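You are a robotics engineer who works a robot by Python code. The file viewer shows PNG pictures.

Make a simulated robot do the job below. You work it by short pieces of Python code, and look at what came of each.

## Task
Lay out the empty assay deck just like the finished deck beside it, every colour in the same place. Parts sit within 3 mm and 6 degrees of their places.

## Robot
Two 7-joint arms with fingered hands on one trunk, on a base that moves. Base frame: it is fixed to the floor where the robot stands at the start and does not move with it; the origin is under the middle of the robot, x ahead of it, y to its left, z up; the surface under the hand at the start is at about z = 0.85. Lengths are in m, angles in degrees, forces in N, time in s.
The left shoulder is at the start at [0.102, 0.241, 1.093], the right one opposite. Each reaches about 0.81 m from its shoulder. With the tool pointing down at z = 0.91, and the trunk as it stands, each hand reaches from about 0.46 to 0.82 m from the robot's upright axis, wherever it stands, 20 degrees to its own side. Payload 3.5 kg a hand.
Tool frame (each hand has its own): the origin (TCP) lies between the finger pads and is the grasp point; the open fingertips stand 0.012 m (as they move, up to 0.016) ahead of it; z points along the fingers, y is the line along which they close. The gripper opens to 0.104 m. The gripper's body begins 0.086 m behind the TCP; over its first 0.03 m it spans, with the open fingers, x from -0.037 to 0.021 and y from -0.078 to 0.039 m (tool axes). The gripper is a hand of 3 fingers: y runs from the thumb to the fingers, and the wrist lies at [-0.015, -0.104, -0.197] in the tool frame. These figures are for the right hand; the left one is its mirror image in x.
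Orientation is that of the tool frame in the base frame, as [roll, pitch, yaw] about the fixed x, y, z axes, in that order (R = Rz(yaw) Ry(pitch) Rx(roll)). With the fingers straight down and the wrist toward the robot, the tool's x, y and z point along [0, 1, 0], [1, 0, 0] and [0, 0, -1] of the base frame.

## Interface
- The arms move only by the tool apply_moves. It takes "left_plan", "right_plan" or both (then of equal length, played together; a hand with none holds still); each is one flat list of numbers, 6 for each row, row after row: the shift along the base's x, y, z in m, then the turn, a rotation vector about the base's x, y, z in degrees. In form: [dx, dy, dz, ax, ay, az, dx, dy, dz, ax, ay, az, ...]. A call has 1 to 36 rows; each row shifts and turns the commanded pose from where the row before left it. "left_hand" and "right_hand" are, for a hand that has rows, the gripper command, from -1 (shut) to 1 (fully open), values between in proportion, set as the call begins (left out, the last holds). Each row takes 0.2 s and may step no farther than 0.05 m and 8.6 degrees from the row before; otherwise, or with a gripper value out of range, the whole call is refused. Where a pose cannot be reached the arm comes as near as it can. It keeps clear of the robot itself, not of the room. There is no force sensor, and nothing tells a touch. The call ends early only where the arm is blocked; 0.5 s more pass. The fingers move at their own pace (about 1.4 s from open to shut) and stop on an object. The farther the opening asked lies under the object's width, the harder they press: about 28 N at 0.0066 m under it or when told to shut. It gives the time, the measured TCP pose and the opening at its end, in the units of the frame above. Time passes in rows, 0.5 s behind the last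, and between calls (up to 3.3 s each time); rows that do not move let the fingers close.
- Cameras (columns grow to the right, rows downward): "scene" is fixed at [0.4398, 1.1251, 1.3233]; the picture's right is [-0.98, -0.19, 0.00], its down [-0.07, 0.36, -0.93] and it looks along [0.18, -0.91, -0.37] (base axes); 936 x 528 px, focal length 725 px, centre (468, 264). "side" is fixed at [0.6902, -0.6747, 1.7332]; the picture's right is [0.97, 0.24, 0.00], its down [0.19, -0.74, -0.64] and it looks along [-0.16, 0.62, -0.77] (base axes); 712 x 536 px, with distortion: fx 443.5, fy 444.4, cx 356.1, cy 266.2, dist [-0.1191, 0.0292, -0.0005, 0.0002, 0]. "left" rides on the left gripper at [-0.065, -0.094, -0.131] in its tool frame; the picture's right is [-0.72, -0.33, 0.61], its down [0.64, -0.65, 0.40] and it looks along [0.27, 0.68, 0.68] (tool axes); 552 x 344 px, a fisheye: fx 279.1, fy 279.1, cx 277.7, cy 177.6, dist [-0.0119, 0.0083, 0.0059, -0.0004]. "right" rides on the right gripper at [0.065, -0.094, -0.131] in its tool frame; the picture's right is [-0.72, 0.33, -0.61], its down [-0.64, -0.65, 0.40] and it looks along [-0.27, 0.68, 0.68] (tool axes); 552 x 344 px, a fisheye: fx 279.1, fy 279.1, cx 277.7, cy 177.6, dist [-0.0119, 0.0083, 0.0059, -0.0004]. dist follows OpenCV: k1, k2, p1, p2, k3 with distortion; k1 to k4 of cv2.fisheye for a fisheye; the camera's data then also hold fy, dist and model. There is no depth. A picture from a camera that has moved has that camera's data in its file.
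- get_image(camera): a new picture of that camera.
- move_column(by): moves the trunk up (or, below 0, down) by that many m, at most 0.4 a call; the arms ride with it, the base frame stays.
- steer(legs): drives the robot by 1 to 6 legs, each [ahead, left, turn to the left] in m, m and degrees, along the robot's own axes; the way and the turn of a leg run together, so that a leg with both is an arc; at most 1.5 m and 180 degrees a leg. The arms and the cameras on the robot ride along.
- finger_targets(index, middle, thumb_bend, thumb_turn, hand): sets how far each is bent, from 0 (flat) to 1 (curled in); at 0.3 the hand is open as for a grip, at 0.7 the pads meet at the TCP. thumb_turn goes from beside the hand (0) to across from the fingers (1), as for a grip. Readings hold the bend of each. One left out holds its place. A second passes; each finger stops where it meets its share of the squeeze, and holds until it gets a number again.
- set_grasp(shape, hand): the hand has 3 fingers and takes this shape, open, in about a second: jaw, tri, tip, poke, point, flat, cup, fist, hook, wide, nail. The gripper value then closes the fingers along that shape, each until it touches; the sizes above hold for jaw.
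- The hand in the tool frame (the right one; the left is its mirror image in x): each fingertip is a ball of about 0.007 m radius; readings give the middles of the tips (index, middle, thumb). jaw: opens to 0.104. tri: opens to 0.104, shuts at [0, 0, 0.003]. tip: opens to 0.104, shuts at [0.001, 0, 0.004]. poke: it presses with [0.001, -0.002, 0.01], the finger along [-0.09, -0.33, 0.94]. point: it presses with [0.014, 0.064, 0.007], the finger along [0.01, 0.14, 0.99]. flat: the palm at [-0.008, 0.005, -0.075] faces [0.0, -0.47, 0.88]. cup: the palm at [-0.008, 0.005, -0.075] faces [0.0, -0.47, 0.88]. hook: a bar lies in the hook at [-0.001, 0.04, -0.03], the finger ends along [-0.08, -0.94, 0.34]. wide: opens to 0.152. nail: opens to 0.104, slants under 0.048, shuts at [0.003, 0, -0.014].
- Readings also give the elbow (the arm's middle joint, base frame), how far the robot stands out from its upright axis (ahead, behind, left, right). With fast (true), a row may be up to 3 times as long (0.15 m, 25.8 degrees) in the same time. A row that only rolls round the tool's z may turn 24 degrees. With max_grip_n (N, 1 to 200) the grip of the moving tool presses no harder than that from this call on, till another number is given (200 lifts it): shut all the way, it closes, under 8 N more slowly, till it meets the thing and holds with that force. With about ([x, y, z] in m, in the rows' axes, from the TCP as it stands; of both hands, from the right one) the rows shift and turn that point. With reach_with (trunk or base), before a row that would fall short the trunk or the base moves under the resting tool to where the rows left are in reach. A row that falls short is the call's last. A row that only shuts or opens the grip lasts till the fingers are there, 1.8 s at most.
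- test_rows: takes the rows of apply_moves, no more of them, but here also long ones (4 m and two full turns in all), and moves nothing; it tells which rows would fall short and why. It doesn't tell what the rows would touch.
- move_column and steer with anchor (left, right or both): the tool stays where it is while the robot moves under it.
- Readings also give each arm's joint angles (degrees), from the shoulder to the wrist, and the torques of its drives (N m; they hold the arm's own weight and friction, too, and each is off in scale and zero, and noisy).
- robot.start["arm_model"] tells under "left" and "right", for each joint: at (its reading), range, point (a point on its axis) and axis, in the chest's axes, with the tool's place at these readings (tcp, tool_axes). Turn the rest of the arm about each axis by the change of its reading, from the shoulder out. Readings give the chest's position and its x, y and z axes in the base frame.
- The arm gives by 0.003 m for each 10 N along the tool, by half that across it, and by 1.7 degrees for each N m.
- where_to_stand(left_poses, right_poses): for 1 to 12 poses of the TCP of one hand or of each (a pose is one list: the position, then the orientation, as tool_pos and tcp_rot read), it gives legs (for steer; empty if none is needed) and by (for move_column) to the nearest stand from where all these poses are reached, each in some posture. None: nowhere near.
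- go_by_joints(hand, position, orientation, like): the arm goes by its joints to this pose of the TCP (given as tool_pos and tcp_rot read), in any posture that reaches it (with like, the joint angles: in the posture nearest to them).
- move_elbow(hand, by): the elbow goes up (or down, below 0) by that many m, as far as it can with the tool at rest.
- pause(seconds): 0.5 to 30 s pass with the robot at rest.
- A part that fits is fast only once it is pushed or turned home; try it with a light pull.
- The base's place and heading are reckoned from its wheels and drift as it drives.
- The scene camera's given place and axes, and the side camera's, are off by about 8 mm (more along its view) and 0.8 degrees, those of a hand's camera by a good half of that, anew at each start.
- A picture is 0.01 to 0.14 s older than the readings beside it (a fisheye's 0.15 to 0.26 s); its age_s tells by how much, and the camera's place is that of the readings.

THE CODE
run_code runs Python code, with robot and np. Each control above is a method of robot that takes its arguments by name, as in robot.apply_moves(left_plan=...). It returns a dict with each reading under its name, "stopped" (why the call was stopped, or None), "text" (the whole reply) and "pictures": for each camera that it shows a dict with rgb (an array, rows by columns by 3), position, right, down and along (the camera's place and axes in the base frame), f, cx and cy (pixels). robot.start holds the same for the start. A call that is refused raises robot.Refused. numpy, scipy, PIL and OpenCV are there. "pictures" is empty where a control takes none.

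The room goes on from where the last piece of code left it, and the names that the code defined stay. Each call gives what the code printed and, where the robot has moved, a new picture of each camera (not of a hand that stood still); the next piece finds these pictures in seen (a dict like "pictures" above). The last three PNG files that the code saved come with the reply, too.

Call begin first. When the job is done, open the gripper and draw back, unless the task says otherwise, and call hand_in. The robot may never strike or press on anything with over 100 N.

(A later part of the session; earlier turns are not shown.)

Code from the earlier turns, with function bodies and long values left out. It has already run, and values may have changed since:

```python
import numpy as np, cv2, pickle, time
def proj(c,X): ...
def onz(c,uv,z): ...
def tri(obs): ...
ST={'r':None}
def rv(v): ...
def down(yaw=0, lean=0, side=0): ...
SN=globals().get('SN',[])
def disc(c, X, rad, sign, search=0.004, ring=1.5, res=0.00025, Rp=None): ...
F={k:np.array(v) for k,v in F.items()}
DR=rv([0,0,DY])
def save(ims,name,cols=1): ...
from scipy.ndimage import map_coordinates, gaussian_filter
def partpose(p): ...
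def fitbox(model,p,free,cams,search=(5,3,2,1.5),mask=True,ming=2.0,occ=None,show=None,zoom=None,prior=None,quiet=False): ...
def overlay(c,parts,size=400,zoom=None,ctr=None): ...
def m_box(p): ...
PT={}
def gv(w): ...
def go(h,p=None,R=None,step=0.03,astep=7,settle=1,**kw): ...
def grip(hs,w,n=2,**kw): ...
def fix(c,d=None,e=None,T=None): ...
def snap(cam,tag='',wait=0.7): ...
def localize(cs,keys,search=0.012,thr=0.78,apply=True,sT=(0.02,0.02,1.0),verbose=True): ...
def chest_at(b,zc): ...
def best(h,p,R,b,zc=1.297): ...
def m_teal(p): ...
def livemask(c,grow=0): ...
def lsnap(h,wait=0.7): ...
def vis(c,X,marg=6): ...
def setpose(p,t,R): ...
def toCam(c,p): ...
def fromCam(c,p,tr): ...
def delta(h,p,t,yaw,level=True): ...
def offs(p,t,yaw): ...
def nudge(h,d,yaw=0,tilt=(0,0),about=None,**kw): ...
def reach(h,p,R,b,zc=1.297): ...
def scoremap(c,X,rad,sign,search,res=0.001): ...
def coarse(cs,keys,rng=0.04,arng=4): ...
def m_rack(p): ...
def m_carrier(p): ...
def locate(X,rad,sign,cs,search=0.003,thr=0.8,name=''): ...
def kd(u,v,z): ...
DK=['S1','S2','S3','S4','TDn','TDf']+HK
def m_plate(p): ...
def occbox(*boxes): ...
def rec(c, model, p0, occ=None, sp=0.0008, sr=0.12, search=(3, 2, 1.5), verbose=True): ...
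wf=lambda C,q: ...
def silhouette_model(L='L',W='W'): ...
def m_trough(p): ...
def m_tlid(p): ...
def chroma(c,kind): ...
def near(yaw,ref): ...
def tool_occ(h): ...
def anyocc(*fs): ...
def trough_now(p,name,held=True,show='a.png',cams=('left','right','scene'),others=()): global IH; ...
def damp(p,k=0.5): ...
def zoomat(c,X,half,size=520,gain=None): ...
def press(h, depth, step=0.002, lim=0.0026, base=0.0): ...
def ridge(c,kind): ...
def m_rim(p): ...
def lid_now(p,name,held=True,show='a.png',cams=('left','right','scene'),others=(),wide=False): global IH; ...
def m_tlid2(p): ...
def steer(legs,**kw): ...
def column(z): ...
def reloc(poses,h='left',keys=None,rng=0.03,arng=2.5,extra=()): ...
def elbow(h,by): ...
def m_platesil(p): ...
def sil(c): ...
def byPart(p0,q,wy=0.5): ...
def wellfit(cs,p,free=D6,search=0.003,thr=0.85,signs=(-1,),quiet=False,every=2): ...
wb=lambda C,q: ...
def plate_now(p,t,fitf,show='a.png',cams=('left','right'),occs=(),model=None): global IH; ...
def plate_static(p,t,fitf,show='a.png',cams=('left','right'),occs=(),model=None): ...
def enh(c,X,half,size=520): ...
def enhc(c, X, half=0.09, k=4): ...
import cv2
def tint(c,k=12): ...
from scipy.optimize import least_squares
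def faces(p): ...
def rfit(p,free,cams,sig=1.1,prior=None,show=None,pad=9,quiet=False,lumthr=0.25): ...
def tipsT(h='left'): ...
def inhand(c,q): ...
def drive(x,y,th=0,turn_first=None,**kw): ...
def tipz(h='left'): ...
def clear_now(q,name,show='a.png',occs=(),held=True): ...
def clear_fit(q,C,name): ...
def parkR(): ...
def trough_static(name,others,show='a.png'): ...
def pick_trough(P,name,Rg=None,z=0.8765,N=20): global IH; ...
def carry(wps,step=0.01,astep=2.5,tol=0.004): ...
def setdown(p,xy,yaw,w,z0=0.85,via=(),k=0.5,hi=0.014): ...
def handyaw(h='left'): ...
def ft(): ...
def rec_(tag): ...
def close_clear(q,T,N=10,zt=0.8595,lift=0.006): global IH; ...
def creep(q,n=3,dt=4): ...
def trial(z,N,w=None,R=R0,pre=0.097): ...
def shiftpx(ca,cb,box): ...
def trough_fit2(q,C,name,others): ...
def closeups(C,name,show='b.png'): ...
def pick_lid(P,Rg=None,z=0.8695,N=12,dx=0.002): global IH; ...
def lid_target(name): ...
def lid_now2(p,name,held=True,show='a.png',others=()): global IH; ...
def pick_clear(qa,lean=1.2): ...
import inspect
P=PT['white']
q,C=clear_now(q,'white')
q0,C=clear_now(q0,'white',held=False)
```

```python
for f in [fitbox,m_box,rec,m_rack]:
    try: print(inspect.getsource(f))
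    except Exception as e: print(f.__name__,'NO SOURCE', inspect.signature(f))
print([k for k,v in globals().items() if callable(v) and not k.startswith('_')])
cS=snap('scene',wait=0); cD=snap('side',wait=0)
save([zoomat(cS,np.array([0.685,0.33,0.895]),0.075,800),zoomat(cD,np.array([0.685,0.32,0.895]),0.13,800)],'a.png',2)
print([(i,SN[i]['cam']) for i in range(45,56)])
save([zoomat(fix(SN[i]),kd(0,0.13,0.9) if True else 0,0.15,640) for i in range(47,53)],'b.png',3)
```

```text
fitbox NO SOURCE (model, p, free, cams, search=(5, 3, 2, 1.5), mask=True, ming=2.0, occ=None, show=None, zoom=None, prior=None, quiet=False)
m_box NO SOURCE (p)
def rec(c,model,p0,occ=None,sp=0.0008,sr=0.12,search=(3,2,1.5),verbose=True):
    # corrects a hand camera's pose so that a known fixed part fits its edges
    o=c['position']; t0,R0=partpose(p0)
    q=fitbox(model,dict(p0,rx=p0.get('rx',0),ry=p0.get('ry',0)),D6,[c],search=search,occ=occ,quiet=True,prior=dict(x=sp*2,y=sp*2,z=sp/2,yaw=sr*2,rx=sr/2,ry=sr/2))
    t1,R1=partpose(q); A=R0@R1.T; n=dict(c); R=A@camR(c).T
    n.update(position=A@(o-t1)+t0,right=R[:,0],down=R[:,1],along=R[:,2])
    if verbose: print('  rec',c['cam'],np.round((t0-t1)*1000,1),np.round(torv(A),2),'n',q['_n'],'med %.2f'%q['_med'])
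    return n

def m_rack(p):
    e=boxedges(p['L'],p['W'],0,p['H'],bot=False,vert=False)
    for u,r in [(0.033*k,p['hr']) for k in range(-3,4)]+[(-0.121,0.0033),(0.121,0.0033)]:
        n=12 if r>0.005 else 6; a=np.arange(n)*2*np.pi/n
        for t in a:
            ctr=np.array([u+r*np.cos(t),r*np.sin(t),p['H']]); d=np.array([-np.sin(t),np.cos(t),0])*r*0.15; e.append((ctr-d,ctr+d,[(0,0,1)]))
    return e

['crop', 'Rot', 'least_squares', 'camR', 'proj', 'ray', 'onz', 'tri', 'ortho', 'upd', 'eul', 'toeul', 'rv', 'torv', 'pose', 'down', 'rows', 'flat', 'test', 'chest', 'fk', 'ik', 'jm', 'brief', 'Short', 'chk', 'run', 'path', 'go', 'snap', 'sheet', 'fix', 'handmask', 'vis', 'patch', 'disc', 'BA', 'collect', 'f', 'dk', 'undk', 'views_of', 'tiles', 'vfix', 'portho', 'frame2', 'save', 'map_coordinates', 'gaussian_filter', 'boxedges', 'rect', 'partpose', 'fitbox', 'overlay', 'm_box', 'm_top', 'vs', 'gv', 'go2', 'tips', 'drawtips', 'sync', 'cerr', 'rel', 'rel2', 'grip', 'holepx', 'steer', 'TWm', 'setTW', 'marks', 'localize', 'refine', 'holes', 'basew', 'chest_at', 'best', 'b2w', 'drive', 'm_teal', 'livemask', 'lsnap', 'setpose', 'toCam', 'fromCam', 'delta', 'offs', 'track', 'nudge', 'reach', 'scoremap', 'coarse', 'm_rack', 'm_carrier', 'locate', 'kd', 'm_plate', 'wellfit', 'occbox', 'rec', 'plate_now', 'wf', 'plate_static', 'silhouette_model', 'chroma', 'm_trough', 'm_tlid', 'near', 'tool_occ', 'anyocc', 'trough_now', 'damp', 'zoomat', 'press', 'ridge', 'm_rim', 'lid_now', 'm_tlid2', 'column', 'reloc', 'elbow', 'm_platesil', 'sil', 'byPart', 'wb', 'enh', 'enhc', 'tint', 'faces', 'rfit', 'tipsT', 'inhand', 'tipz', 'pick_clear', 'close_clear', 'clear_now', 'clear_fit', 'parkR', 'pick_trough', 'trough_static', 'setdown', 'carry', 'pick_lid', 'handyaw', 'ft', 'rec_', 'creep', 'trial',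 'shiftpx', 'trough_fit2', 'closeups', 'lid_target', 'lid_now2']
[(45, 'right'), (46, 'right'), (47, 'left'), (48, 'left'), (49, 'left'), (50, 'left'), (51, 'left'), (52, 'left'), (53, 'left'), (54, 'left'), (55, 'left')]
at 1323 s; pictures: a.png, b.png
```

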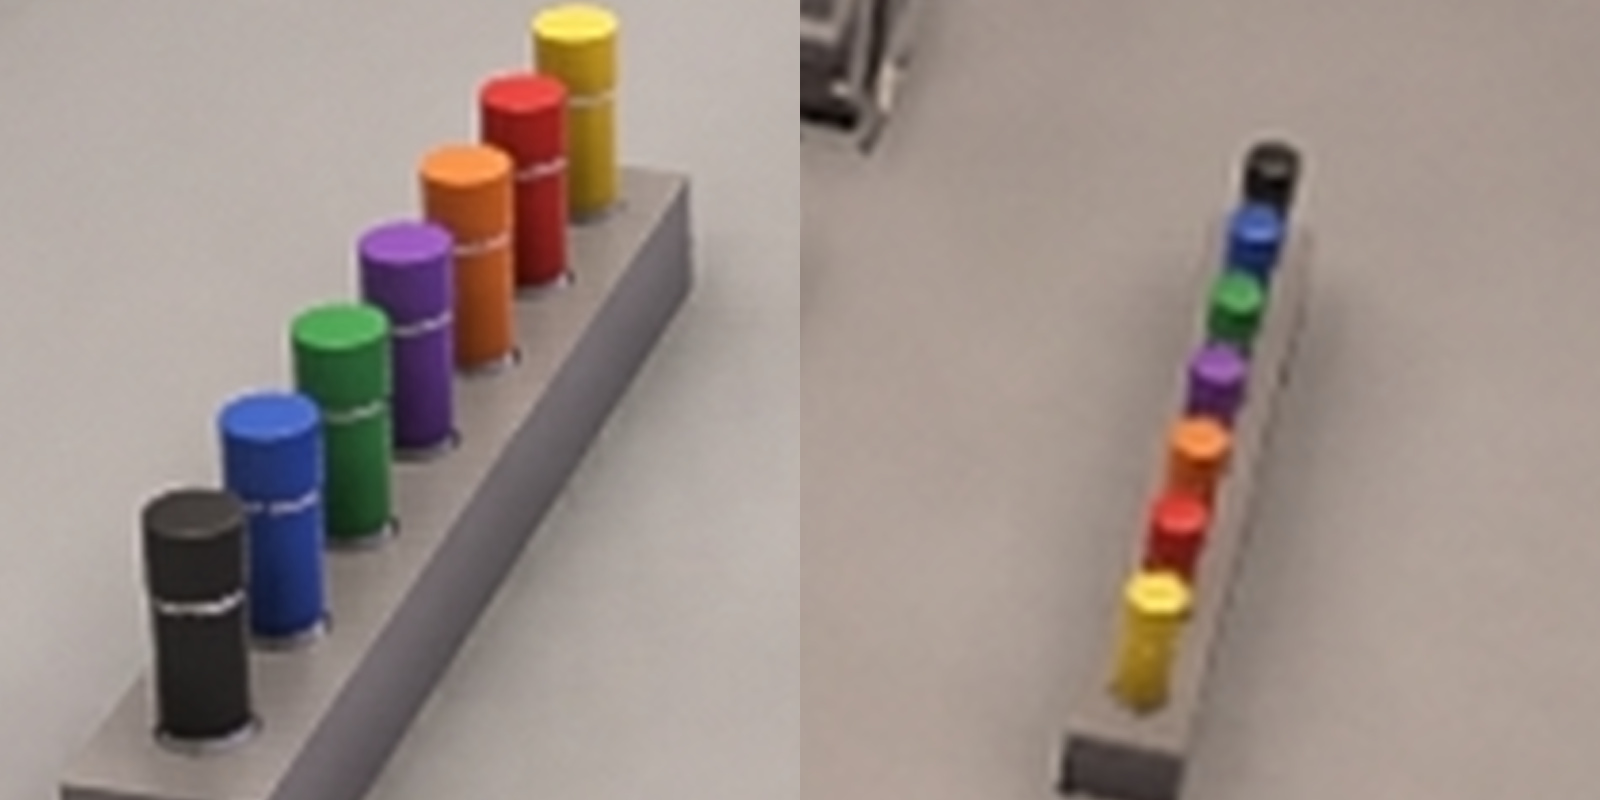

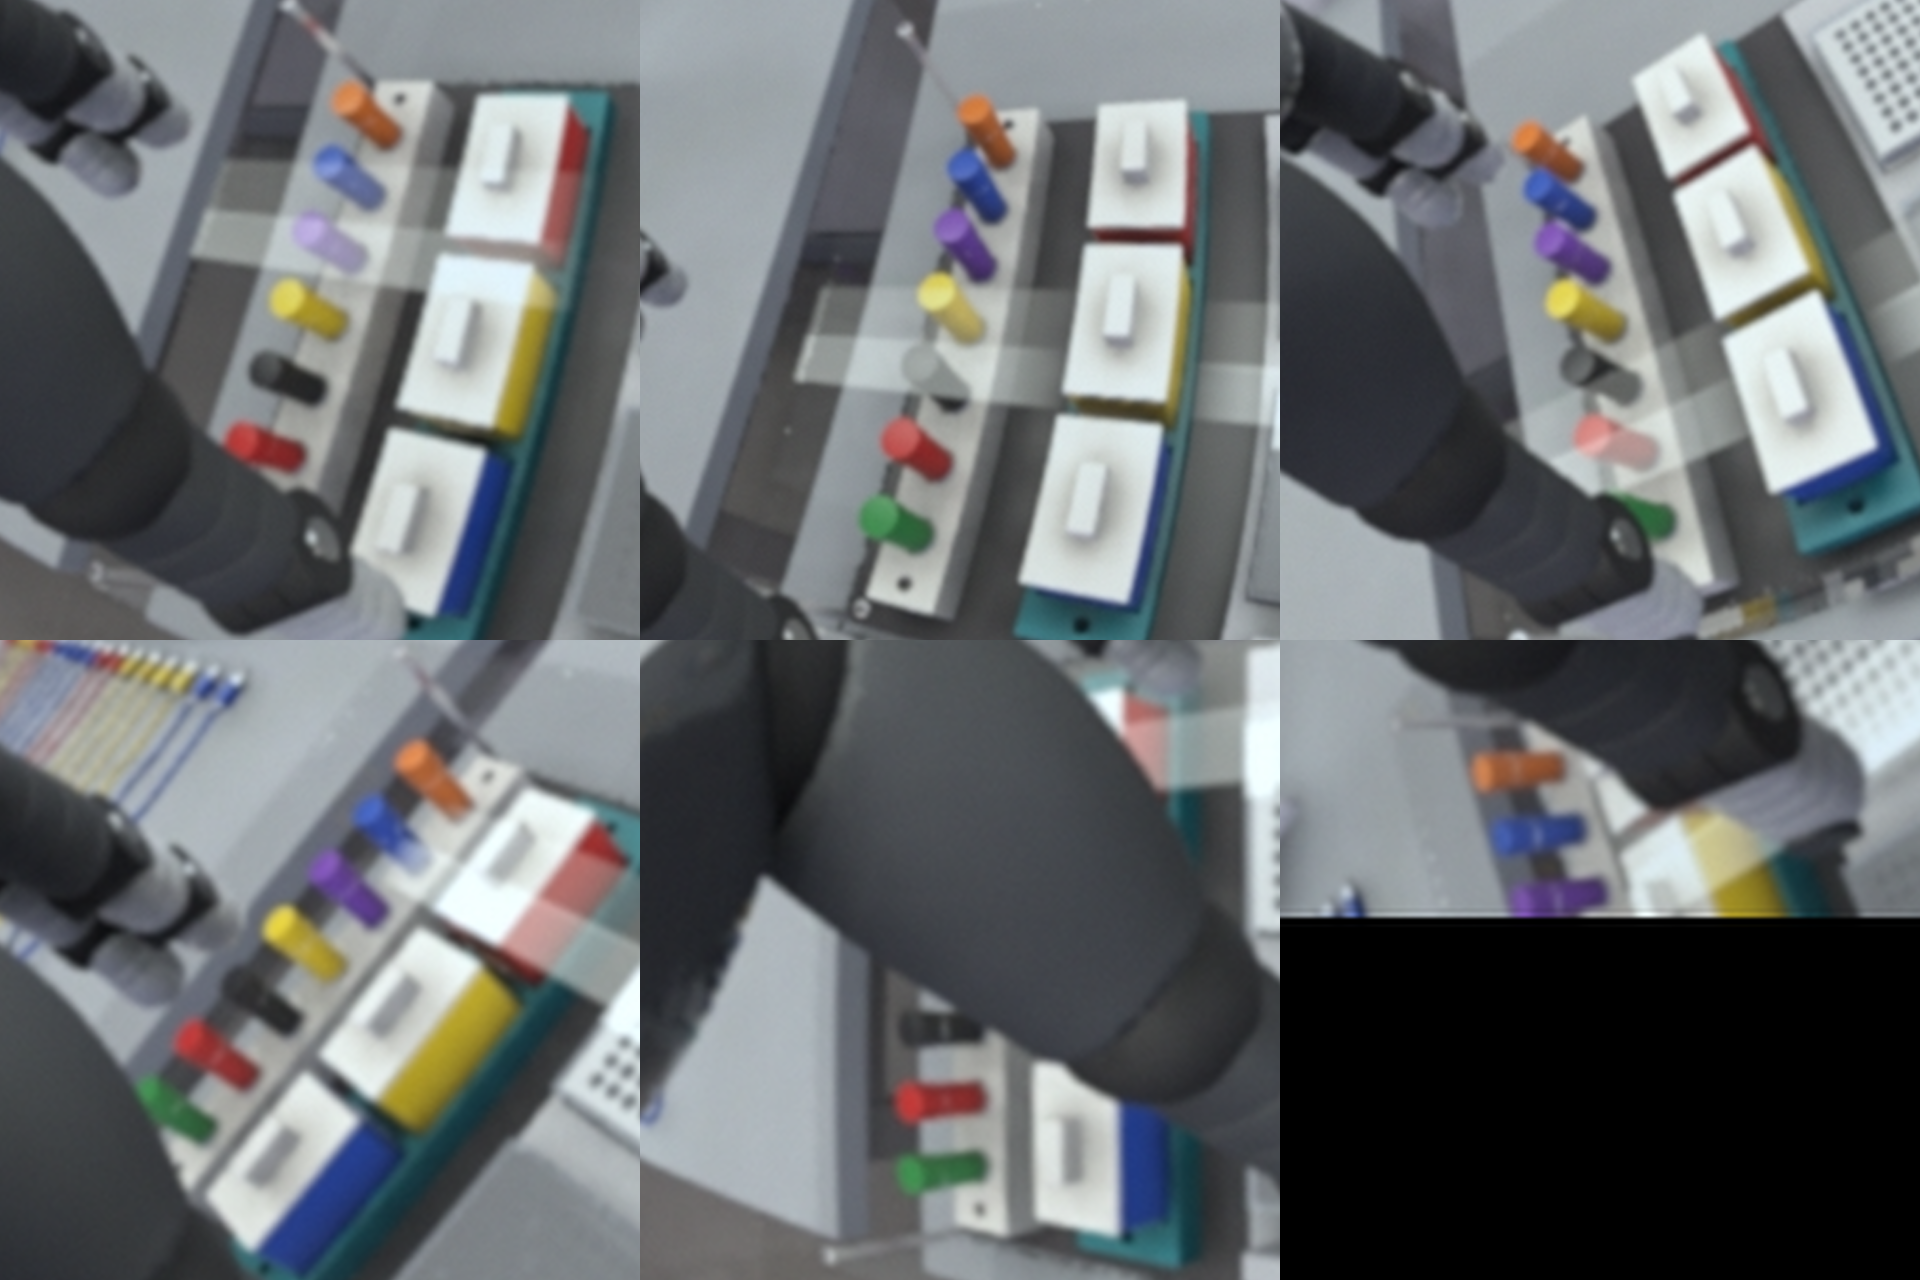

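```python
def tops(c,pts,z): return [onz(c,p,z) for p in pts]
for uv in [(359,349),(370,335),(381,322),(390,309),(399,298),(407,287),(416,277)]: print(np.round(onz(cS,np.array(uv,float),0.92),4),end=' ')
print()
for y0 in (0.0,0.06,0.12,0.18):
    b=[-0.035,y0,0]; o=[]
    for p_,R_ in [([0.685,0.22,0.912],down(0)),([0.69,0.43,0.912],down(0)),([0.685,0.22,0.97],down(0)),([0.69,0.43,0.97],down(0)),(F['H0']+[0,0,0.03],down(-92)),(F['H0']+[0,0,0.08],down(-92)),(F['H6']+[0,0,0.03],down(-92)),(F['H6']+[0,0,0.08],down(-92))]:
        bb=best('left',p_,R_,b); o.append((reach('left',p_,R_,b),bb[0][0] if bb else None))
    print(y0,o)
b=[-0.035,0.08,0]
for p_,R_ in [([0.685,0.22,0.912],down(0)),([0.69,0.43,0.912],down(0)),(F['H0']+[0,0,0.03],down(-92)),(F['H6']+[0,0,0.03],down(-92))]: print(best('left',p_,R_,b)[:4])
```

```text
[0.6913 0.4223 0.92  ] [0.6897 0.3874 0.92  ] [0.6872 0.3523 0.92  ] [0.687 0.315 0.92 ] [0.685  0.2807 0.92  ] [0.6842 0.2443 0.92  ] [0.6811 0.2085 0.92  ] 
0.0 [(0.603, None), (0.641, None), (0.588, None), (0.627, None), (0.435, 45), (0.417, 42), (0.585, 9), (0.572, 23)]
0.06 [(0.607, None), (0.625, None), (0.591, None), (0.61, None), (0.402, 40), (0.383, 35), (0.562, 32), (0.548, 30)]
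0.12 [(0.616, None), (0.614, None), (0.601, None), (0.599, None), (0.376, 33), (0.355, 28), (0.545, 37), (0.53, 35)]
0.18 [(0.631, None), (0.608, None), (0.616, None), (0.593, None), (0.358, 28), (0.336, 23), (0.533, 41), (0.519, 39)]
[]
[]
[(37, [39, 77, -62, 107, 110, -56, -80]), (37, [37, 76, -60, 107, 110, -57, -80]), (37, [16, 70, -33, 107, 102, -65, -77])]
[(34, [62, 37, -57, 47, 102, -81, -94]), (33, [61, 37, -57, 47, 101, -82, -94]), (32, [60, 36, -52, 47, 97, -83, -94])]
at 1323 s; pictures: none, as the robot has not moved
```

```python
print({k:v for k,v in ST['r'].items() if k not in('pictures','text','arm_model')})
for zc in (1.10,1.15,1.2,1.25,1.297): print(zc,chest_at([0,0,0],zc)[0],chest_at([0,0,0],zc)[1][:,0])
PP=[([0.681,0.21,0.912],down(-3)),([0.691,0.423,0.912],down(-3)),([0.681,0.21,0.97],down(-3)),([0.691,0.423,0.97],down(-3)),(F['H0']+[0,0,0.03],down(-92)),(F['H0']+[0,0,0.08],down(-92)),(F['H6']+[0,0,0.03],down(-92)),(F['H6']+[0,0,0.08],down(-92))]
for zc in (1.15,1.2,1.25):
  for y0 in (0.06,0.12):
    b=[-0.025,y0,0]; o=[]
    for p_,R_ in PP:
        bb=best('left',p_,R_,b,zc); o.append((reach('left',p_,R_,b,zc),bb[0][0] if bb else None))
    print(zc,y0,o)
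```

```text
{'stopped': None, 'time_s': 1323.1, 'left_tool_pos': [0.4366, 0.1534, 0.9981], 'left_tcp_rot': [178.8, -0.2, 83.8], 'left_grip_width': 0.0912, 'left_shape': 'jaw', 'left_bend': [0.34, 0.35, 0.36, 0.98], 'left_fingertips': [[-0.0067, 0.0533, 0.0038], [0.0108, 0.0526, 0.0042], [-0.0003, -0.0546, 0.0024]], 'left_joint angles': [58.9, 56.3, -69.1, 121.1, 36.1, -72.3, 62.2], 'left_joint torques': [8.7, 2.61, 5.19, 1.46, -0.5, 0.26, -0.01], 'left_elbow': [0.1846, 0.4212, 1.1939], 'right_tool_pos': [0.4289, -0.0646, 1.0001], 'right_tcp_rot': [-179.8, 0.1, 120.9], 'right_grip_width': 0.0395, 'right_shape': 'jaw', 'right_bend': [0.55, 0.55, 0.55, 1.0], 'right_fingertips': [[0.0069, 0.0267, 0.0044], [-0.0106, 0.027, 0.004], [0.0002, -0.0286, 0.0031]], 'right_joint angles': [74.6, 23.0, -85.6, 103.0, -135.9, 65.9, -128.7], 'right_joint torques': [13.28, 0.51, 6.23, 2.42, -0.7, -0.18, 0.29], 'right_elbow': [0.2552, -0.3952, 1.2008], "left joints allow a turn about the tool's z of": [210.0, -110.0], 'trunk travel left (down, up)': [-0.391, 0.363], 'robot x, y, heading': [-0.0508, -0.0468, -2.9], 'stands out': [0.547, 0.24, 0.546, 0.388], 'chest position': [-0.0216, -0.0499, 1.2958], 'chest axes': [[0.9965, -0.0499, -0.0664], [0.05, 0.9988, 0.0], [0.0663, -0.0033, 0.9978]]}
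1.1 [0.0817 0.     1.1   ] [ 0.9736  0.     -0.2283]
1.15 [0.0667 0.     1.15  ] [ 0.9822  0.     -0.1876]
1.2 [0.0516 0.     1.2   ] [ 0.9892  0.     -0.1466]
1.25 [0.0366 0.     1.25  ] [ 0.9944  0.     -0.1054]
1.297 [0.0224 0.     1.297 ] [ 0.9978  0.     -0.0665]
1.15 0.06 [(0.523, 45), (0.547, 50), (0.522, 45), (0.546, 51), (0.318, 19), (0.317, 18), (0.483, 29), (0.483, 25)]
1.15 0.12 [(0.534, 36), (0.534, 56), (0.533, 37), (0.534, 50), (0.284, 11), (0.283, 11), (0.463, 33), (0.462, 30)]
1.2 0.06 [(0.543, 41), (0.567, 37), (0.537, 42), (0.561, 41), (0.338, 23), (0.33, 21), (0.503, 31), (0.497, 28)]
1.2 0.12 [(0.554, 31), (0.555, 45), (0.548, 33), (0.549, 49), (0.306, 16), (0.297, 14), (0.483, 36), (0.477, 32)]
1.25 0.06 [(0.568, 33), (0.591, None), (0.557, 37), (0.58, 21), (0.365, 30), (0.35, 26), (0.527, 32), (0.517, 30)]
1.25 0.12 [(0.579, 22), (0.579, 23), (0.568, 27), (0.568, 35), (0.336, 23), (0.319, 19), (0.508, 37), (0.498, 35)]
at 1323 s; pictures: none, as the robot has not moved
```

```python
go('left',[0.47,0.18,1.02],down(-20),left_hand=gv(0.04))
go('right',[0.44,-0.06,1.03],down(35))
drive(-0.027,0.07,0)
column(1.215)
go('right',[0.43,0.10,1.03],down(40))
cs=reloc([([0.45,0.38,1.02],down(-60))],extra=('right',))
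```

```text
l p [0.4734, 0.1528, 1.0199] [179.8, 0.1, 66.1] w 0.0433 err [ 0.5  0.9 -0.1] [-0.16 -0.15 -0.1 ] q [65, 56, -68, 110, 54, -61, 34]
r p [0.4263, -0.0849, 1.029] [-179.8, 0.1, 121.4] w 0.0395 err [-0.8  0.6 -1. ] [-0.2   0.11  0.2 ] q [78, 27, -84, 107, -131, 68, -131]
base [-0.018  0.069  0.317]
chest [0.0177, 0.0702, 1.2144]
r p [0.4271, 0.072, 1.0283] [-179.9, 0.0, 126.0] w 0.0395 err [-0.4 -2.7 -1.7] [-0.06  0.08 -0.18] q [89, 21, -78, 112, -122, 77, -129]
coarse: score 14.0 of 24, turn 0.50 shift -0.001 -0.002
TW [0.0083 0.0003 3.6863]
  528 S2:0.2 H0:0.1 H1:0.1 H2:0.2 H3:0.1 H4:0.3 H5:0.1 H6:0.0 e [ 0.3 -0.1  0.3] [-0.03 -0.1   0.03]
  529 TDn:0.3 H0:0.2 H1:0.1 H2:0.1 H3:0.0 H4:0.1 H5:0.1 H6:0.3 Hn:0.3 Hf:0.2 e [-0.3  0.1 -0.2] [0.   0.12 0.06]
base [-0.018  0.072  0.186]
at 1335 s; pictures: scene, right, left, side
```

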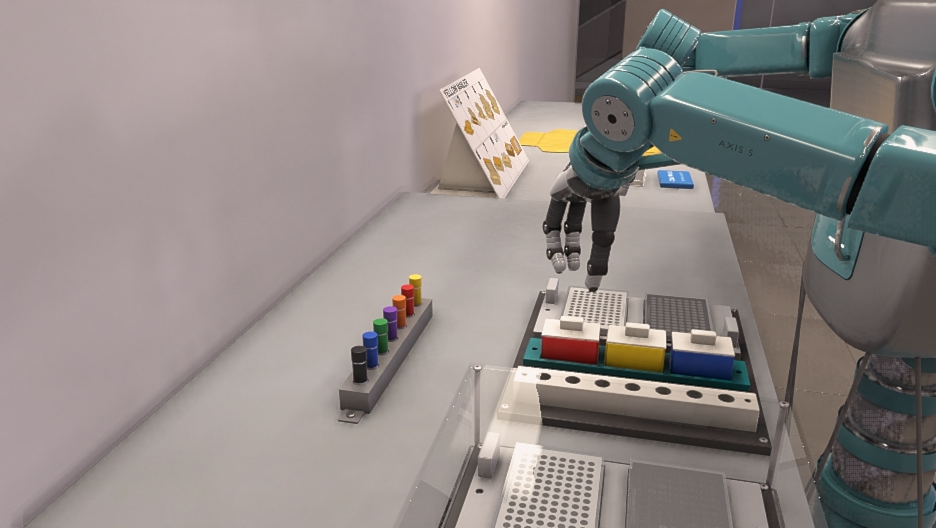

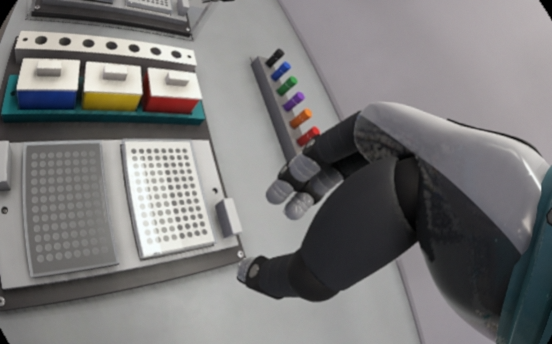

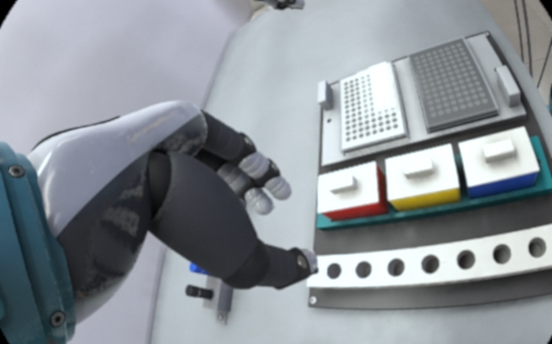

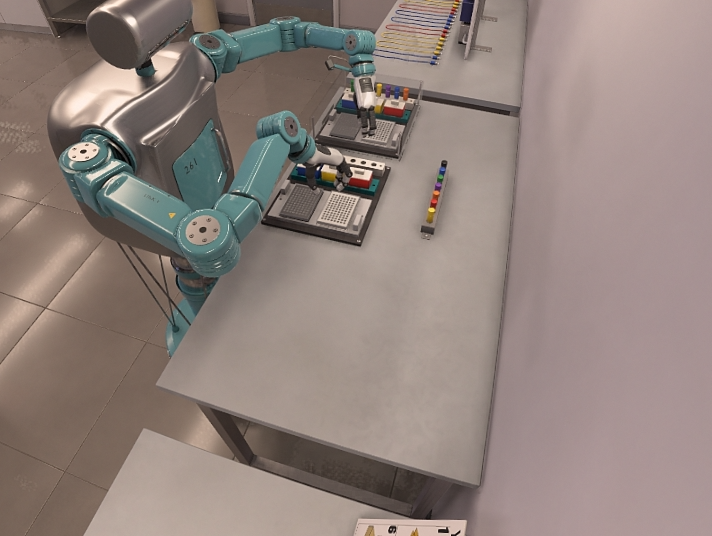

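```python
TC=[cs[1]]
for p_,R_ in [([0.60,0.46,1.0],down(-35)),([0.66,0.45,0.98],down(-10)),([0.66,0.36,0.98],down(-10)),([0.64,0.28,0.98],down(5))]:
    go('left',p_,R_); TC.append(lsnap('left'))
cS=snap('scene',wait=0); cD=snap('side',wait=0)
save([cv2.resize(c['rgb'],None,fx=1.6,fy=1.6,interpolation=cv2.INTER_CUBIC) for c in TC[1:]],'a.png',2)
```

```text
l p [0.6221, 0.4205, 0.9992] [179.9, 0.3, 51.1] w 0.0393 err [ 2.1 -0.1 -0.8] [-0.3   0.09 -0.21] q [79, 50, -59, 59, 91, -67, -33]
l p [0.6813, 0.4064, 0.9812] [179.7, 0.0, 76.5] w 0.0393 err [ 2.1 -0.3  1.2] [-0.05 -0.3   0.19] q [81, 41, -64, 51, 73, -58, -3]
l p [0.6741, 0.3168, 0.9787] [179.7, -0.1, 76.4] w 0.0393 err [ 0.7 -0.2 -1.3] [ 0.05 -0.31  0.09] q [82, 37, -69, 63, 65, -59, 15]
l p [0.6476, 0.2392, 0.9794] [179.7, 0.0, 91.4] w 0.0393 err [-0.8  0.7 -0.6] [ 0.03 -0.3   0.09] q [84, 32, -74, 76, 49, -70, 50]
at 1343 s; pictures: scene, left, side, a.png
```

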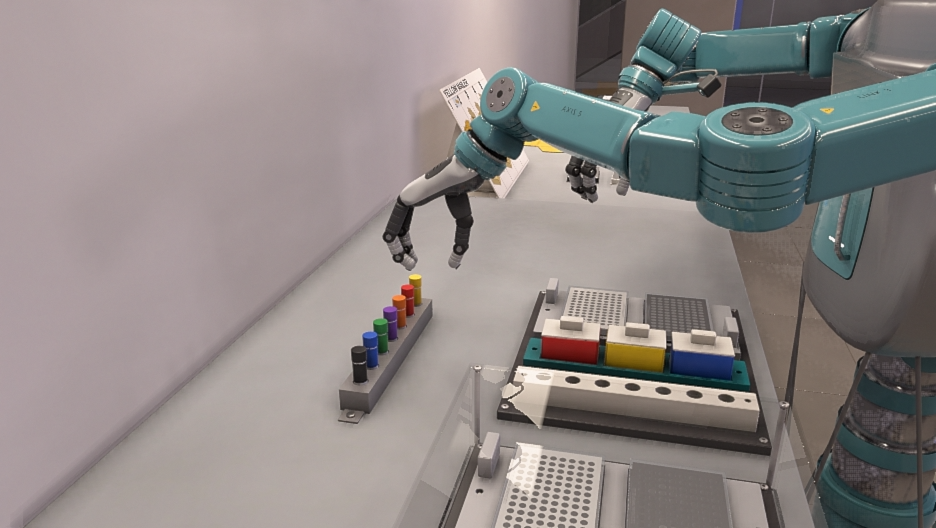

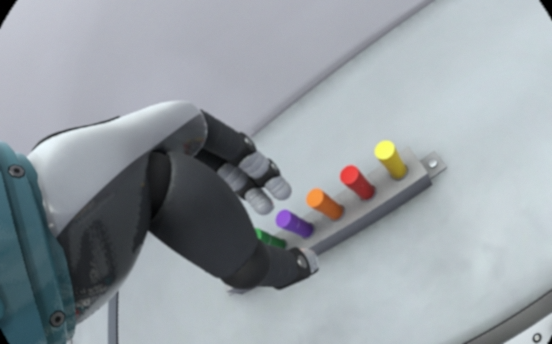

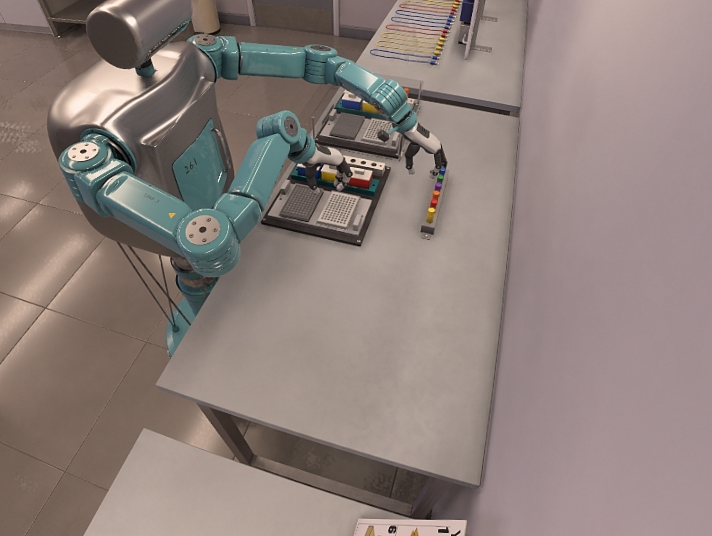

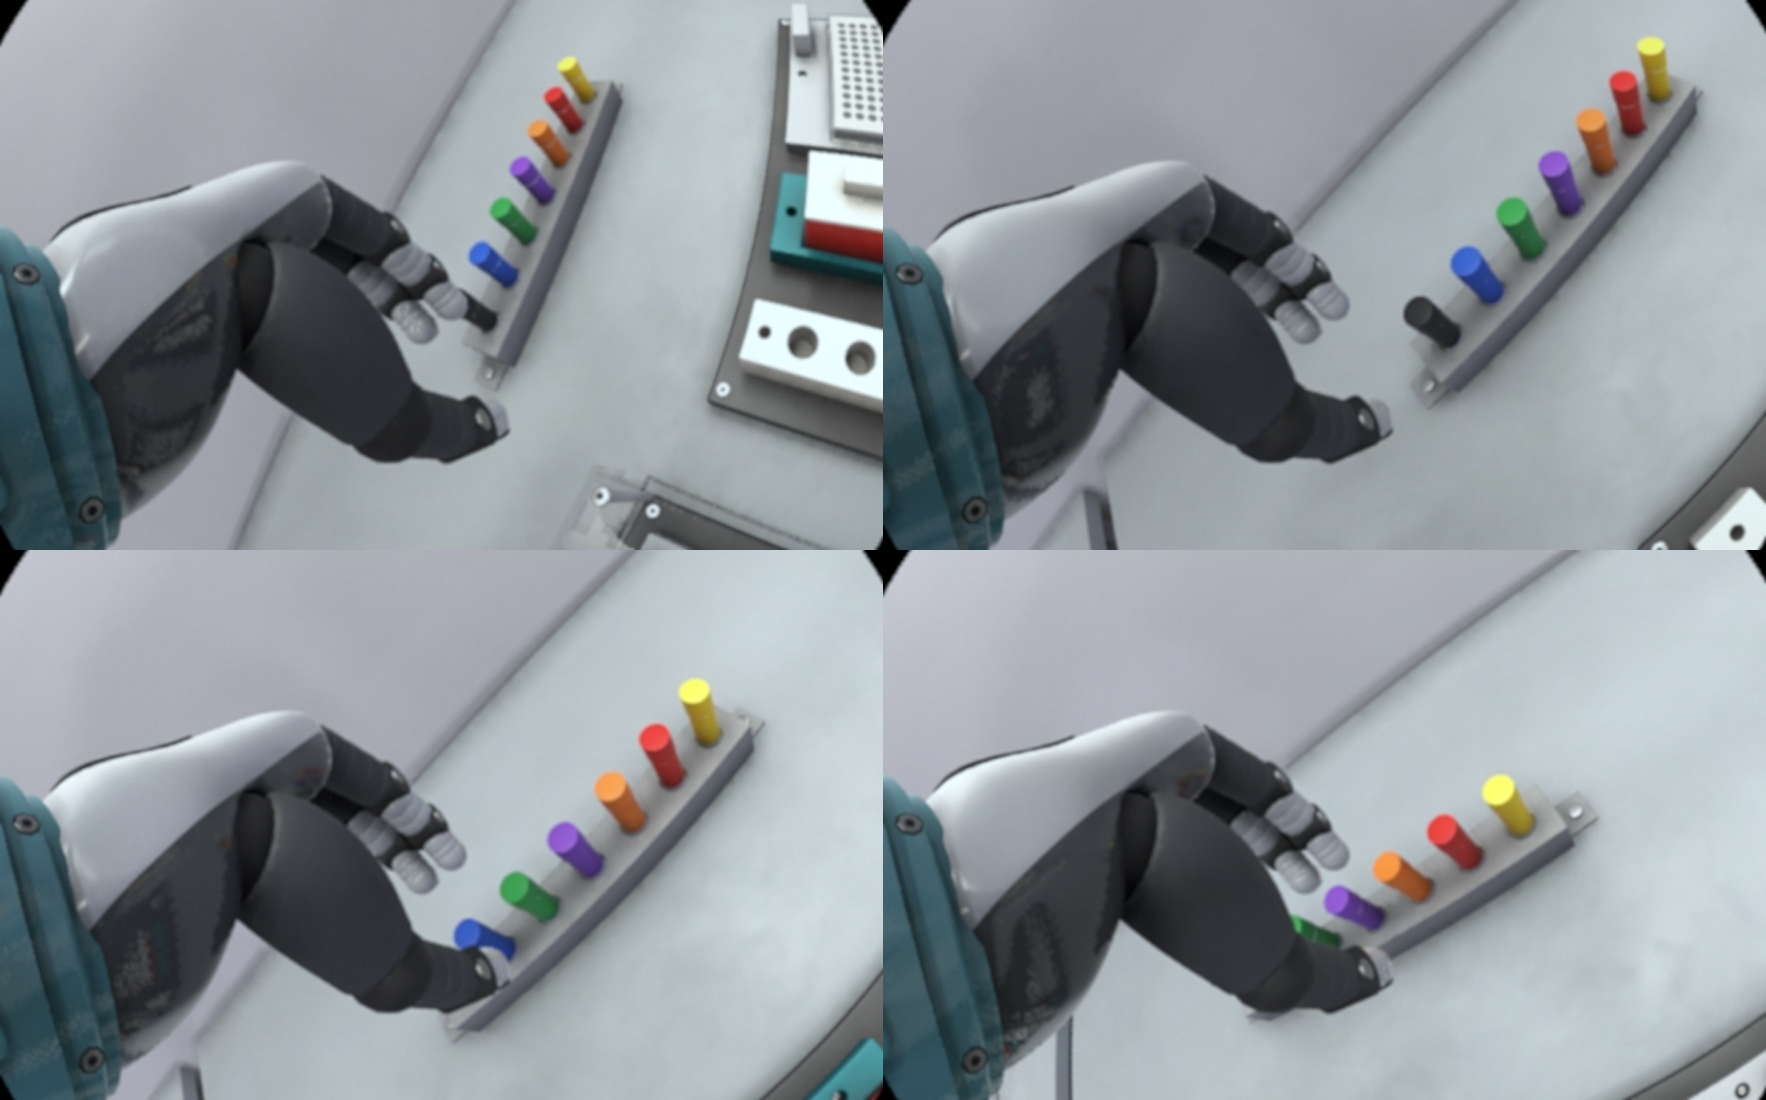

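```python
TCOL=dict(yellow=(210,190,40),red=(190,30,40),orange=(220,110,30),purple=(110,45,160),green=(35,130,55),blue=(30,70,180),black=None)
def tubeness(c,col):
    a=c['rgb'].astype(np.float32)
    if TCOL[col] is None: f=-a.mean(2)*0.9-0.5*(a.max(2)-a.min(2))
    else:
        w=np.array(TCOL[col],float); w-=w.mean(); w/=np.linalg.norm(w); ch=a-a.mean(2,keepdims=True); al=ch@w; pe=np.sqrt(np.maximum((ch**2).sum(2)-al**2,0)); f=np.maximum(al-0.6*pe,-5)
    return gaussian_filter(f,0.4)
def taxis(t): return rv([t['rx'],t['ry'],0])@np.array([0,0,-1.0])
def ttop(t): return np.array([t['x'],t['y'],t['z']])
def tbot(t): return ttop(t)+taxis(t)*t['Lt']
def tsil(t,c,Lv,bottom=False):
    # silhouette points and points a little outside of them
    T=ttop(t); a=taxis(t); o=c['position']; d=o-T; e1=d-a*(d@a); D=np.linalg.norm(e1); e1/=D; e2=np.cross(a,e1); P=[];Q=[];K=[]
    for th in np.radians(np.linspace(100,260,13)):
        r=np.cos(th)*e1+np.sin(th)*e2; p=T+t['rc']*r; tg=-np.sin(th)*e1+np.cos(th)*e2; P.append(p); Q.append(tg); K.append(0)
    for s in (1,-1):
        for h,r,k in [(h,t['rc'],1) for h in np.linspace(0.0015,t['hc']-0.002,5)]+[(h,t['rb'],2) for h in np.arange(t['hc']+0.005,Lv-0.001,0.0022)]:
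            th=np.arccos(r/D)*s; P.append(T+a*h+r*(np.cos(th)*e1+np.sin(th)*e2)); Q.append(a); K.append(k)
    if bottom:
        for th in np.radians(np.linspace(-75,75,11)):
            r=np.cos(th)*e1+np.sin(th)*e2; P.append(T+a*t['Lt']+t['rb']*r); Q.append(-np.sin(th)*e1+np.cos(th)*e2); K.append(3)
    return np.array(P),np.array(Q),np.array(K)
def tfit(t,col,cams,free,Lv=None,bottom=False,search=(4,2.5,1.5,1.5),occ=None,prior=None,quiet=False,show=None,ming=5,zs=None):
    t=dict(t); t0=dict(t); FI=[tubeness(c,col) for c in cams]; sc={k:(1.0 if k in('rx','ry') else 0.001) for k in free}
    for sr in search:
        O=[]; L=Lv if Lv else (t['z']-zs if zs else t['Lt'])
        for c,f in zip(cams,FI):
            P,Q,K=tsil(t,c,L,bottom); uv=proj(c,P); tg=proj(c,P+Q*1e-4)-uv; n=np.stack([tg[:,1],-tg[:,0]],1); n/=np.linalg.norm(n,axis=1)[:,None]
            a=taxis(t); ctr=ttop(t)+np.clip((P-ttop(t))@a,0.003,t['Lt']-0.003)[:,None]*a; n*=np.sign(((uv-proj(c,ctr))*n).sum(1))[:,None]
            s=np.arange(-sr-0.75,sr+0.76,0.25); S=uv[:,None]+n[:,None]*s[None,:,None]; pr=map_coordinates(f,[S[...,1],S[...,0]],order=3,mode='nearest')
            g=-(pr[:,4:]-pr[:,:-4]); ss=s[2:-2]; j=g.argmax(1); ok=(j>0)&(j<len(ss)-1)&(g.max(1)>ming); j=np.clip(j,1,len(ss)-2); i=np.arange(len(j))
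            den=g[i,j-1]-2*g[i,j]+g[i,j+1]; off=ss[j]+0.25*0.5*(g[i,j-1]-g[i,j+1])/np.where(den<0,den,-1)
            H,W=f.shape; ok&=(uv[:,0]>5)&(uv[:,0]<W-5)&(uv[:,1]>5)&(uv[:,1]<H-5)
            if c.get('mask') is not None: ok&=np.asarray(c['mask'])[np.clip(uv[:,1].astype(int),0,H-1),np.clip(uv[:,0].astype(int),0,W-1)]==0
            if occ: ok&=~occ(c,P)
            if ok.any(): ok&=g.max(1)>0.35*np.median(g.max(1)[ok])
            O.append((c,ok,uv+n*off[:,None],n,K))
        def mk(x): return dict(t,**{k:float(t[k]+v*sc[k]) for k,v in zip(free,x)})
        def res(x):
            q=mk(x); r=[((proj(c,tsil(q,c,L,bottom)[0])-m)*n).sum(1)[ok]/0.3 for c,ok,m,n,K in O]
            if prior: r.append(np.array([(q[k]-t0[k])/prior[k]*2 for k in free if k in prior]))
            return np.concatenate(r)
        if sum(o[1].sum() for o in O)<6: print('too few'); return t
        if free: s_=least_squares(res,np.zeros(len(free)),loss='soft_l1',diff_step=None); t=mk(s_.x); r=s_.fun
        else: r=res([])
    t['_n']=[int(o[1].sum()) for o in O]; t['_med']=float(np.median(np.abs(r))*0.3)
    if not quiet: print(col,{k:round(t[k],2 if k in('rx','ry') else 4) for k in free},t['_n'],'med %.2f'%t['_med'])
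    if show is not None:
        for c,ok,m,n,K in O:
            X=ttop(t)+taxis(t)*L/2; half=max(0.03,L*0.7); size=400; im=zoomat(c,X,half,size); u0=proj(c,X); s=size/2/(half/np.linalg.norm(X-c['position'])*c['f'])
            for p_,k in zip(proj(c,tsil(t,c,L,bottom)[0]),ok): cv2.circle(im,tuple(int(v) for v in (p_-u0)*s+size/2),2,(0,255,255) if k else (255,0,255),-1)
            show.append(im)
    return t
ORDER=['yellow','red','orange','purple','green','blue','black']; TU={}
T0=dict(rx=0,ry=0,rc=0.008,hc=0.013,rb=0.0074,Lt=0.06); ims=[]
for i,col in enumerate(ORDER):
    t=dict(T0,x=0.6811+i*0.0017,y=0.2085+i*0.0356,z=0.92)
    t=tfit(t,col,TC[1:]+[TC[0],cS],['x','y','z'],Lv=0.03,search=(7,5,3),quiet=True)
    TU[col]=tfit(t,col,TC[1:]+[TC[0],cS],['x','y','z','rx','ry','rc','rb'],Lv=0.033,search=(3,2,1.5),show=ims if col in('red','green','black') else None)
save(ims,'a.png',6)
```

```text
yellow {'x': 0.6843, 'y': 0.2041, 'z': 0.9185, 'rx': -0.47, 'ry': 0.63, 'rc': 0.0083, 'rb': 0.0074} [37, 37, 37, 37, 0, 29] med 0.16
red {'x': 0.6857, 'y': 0.24, 'z': 0.9186, 'rx': -0.04, 'ry': 0.18, 'rc': 0.0082, 'rb': 0.0076} [37, 37, 37, 37, 15, 30] med 0.21
orange {'x': 0.6872, 'y': 0.2759, 'z': 0.9189, 'rx': 0.08, 'ry': 1.08, 'rc': 0.0081, 'rb': 0.0074} [37, 37, 37, 37, 37, 29] med 0.16
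purple {'x': 0.6887, 'y': 0.3118, 'z': 0.9189, 'rx': -0.5, 'ry': 1.38, 'rc': 0.008, 'rb': 0.0073} [37, 37, 37, 35, 37, 30] med 0.19
green {'x': 0.6902, 'y': 0.3476, 'z': 0.919, 'rx': 0.0, 'ry': 1.77, 'rc': 0.0079, 'rb': 0.0072} [37, 37, 37, 13, 37, 30] med 0.25
blue {'x': 0.6918, 'y': 0.3833, 'z': 0.9188, 'rx': 0.04, 'ry': 2.38, 'rc': 0.0081, 'rb': 0.0072} [37, 37, 22, 0, 37, 36] med 0.18
black {'x': 0.6938, 'y': 0.4191, 'z': 0.918, 'rx': 0.04, 'ry': 0.08, 'rc': 0.0082, 'rb': 0.0076} [12, 37, 0, 0, 37, 28] med 0.13
at 1343 s; pictures: none, as the robot has not moved
```

```python
print(len(ims)); save([cv2.resize(i,(280,280)) for i in ims],'b.png',6)
```

```text
18
at 1343 s; pictures: b.png
```

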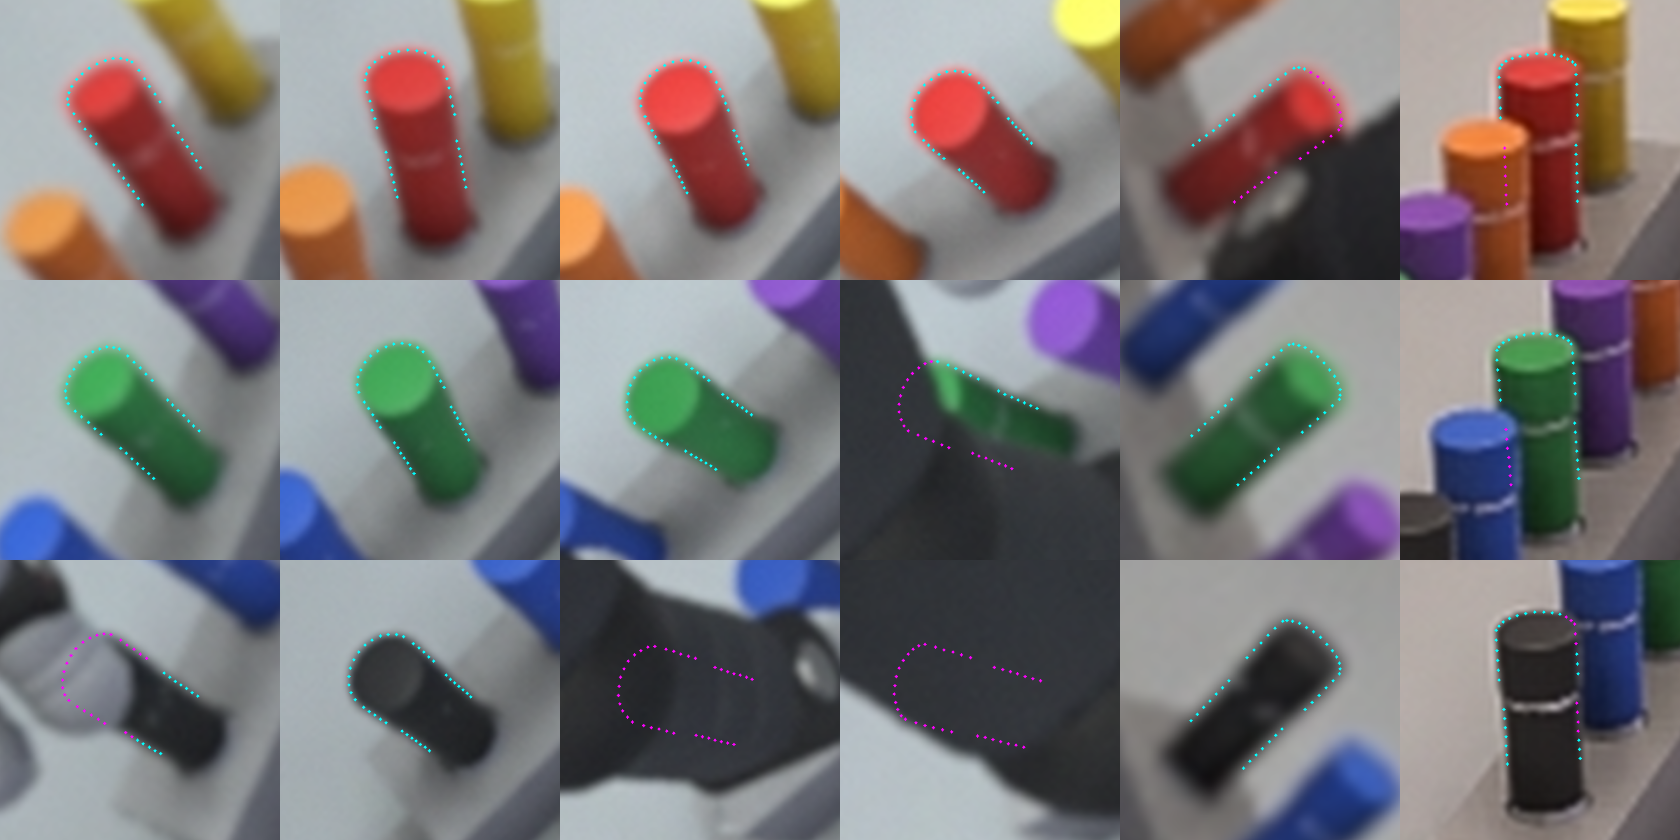

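```python
GOAL=dict(green=0,red=1,black=2,yellow=3,purple=4,blue=5,orange=6)
T0=dict(rx=0,ry=0,rc=0.0081,hc=0.015,rb=0.0074,Lt=0.064)
RC=[fix(SN[i]) for i in range(47,53)]; ims=[]
for col,k in GOAL.items():
    X=kd(0.033*(k-3),0.13,0.93); t=dict(T0,x=X[0],y=X[1],z=0.93)
    t=tfit(t,col,RC,['x','y','z'],Lv=0.034,search=(6,4,3,2),show=ims if col in('purple','orange') else None); print('   off',np.round((ttop(t)-X)*1000,1))
save([cv2.resize(i,(280,280)) for i in ims],'b.png',6)
st=dict(x=0.6888,y=0.3117,z=0.85,yaw=87.58,L=0.25,W=0.03,H=0.026)
st=fitbox(m_box,st,['x','y','yaw','L','W','H'],TC[1:]+[cS,TC[0]],search=(7,5,3,2),show='a.png')
```

```text
green {'x': 0.3159, 'y': 0.7971, 'z': 0.9282} [0, 35, 11, 32, 35, 0] med 0.34
   off [ 0.7  2.  -1.8]
red {'x': 0.3492, 'y': 0.7946, 'z': 0.9301} [35, 35, 35, 35, 35, 0] med 0.27
   off [1.  1.  0.1]
black {'x': 0.3823, 'y': 0.7932, 'z': 0.9294} [35, 30, 34, 33, 35, 0] med 0.22
   off [ 1.2  0.9 -0.6]
yellow {'x': 0.4152, 'y': 0.7914, 'z': 0.9303} [35, 35, 35, 35, 0, 0] med 0.29
   off [1.2 0.4 0.3]
purple {'x': 0.4481, 'y': 0.7901, 'z': 0.9297} [35, 35, 35, 35, 0, 16] med 0.28
   off [ 1.   0.6 -0.3]
blue {'x': 0.4808, 'y': 0.788, 'z': 0.9303} [35, 35, 35, 35, 0, 35] med 0.32
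   off [ 0.7 -0.2  0.3]
orange {'x': 0.5138, 'y': 0.7868, 'z': 0.9298} [35, 35, 35, 35, 0, 35] med 0.32
   off [ 0.8 -0.  -0.2]
{'x': 0.6886, 'y': 0.3118, 'z': 0.85, 'yaw': 87.55, 'L': 0.2589, 'W': 0.036, 'H': 0.0265, '_n': 634, '_med': 0.1524}
at 1343 s; pictures: b.png, a.png
```

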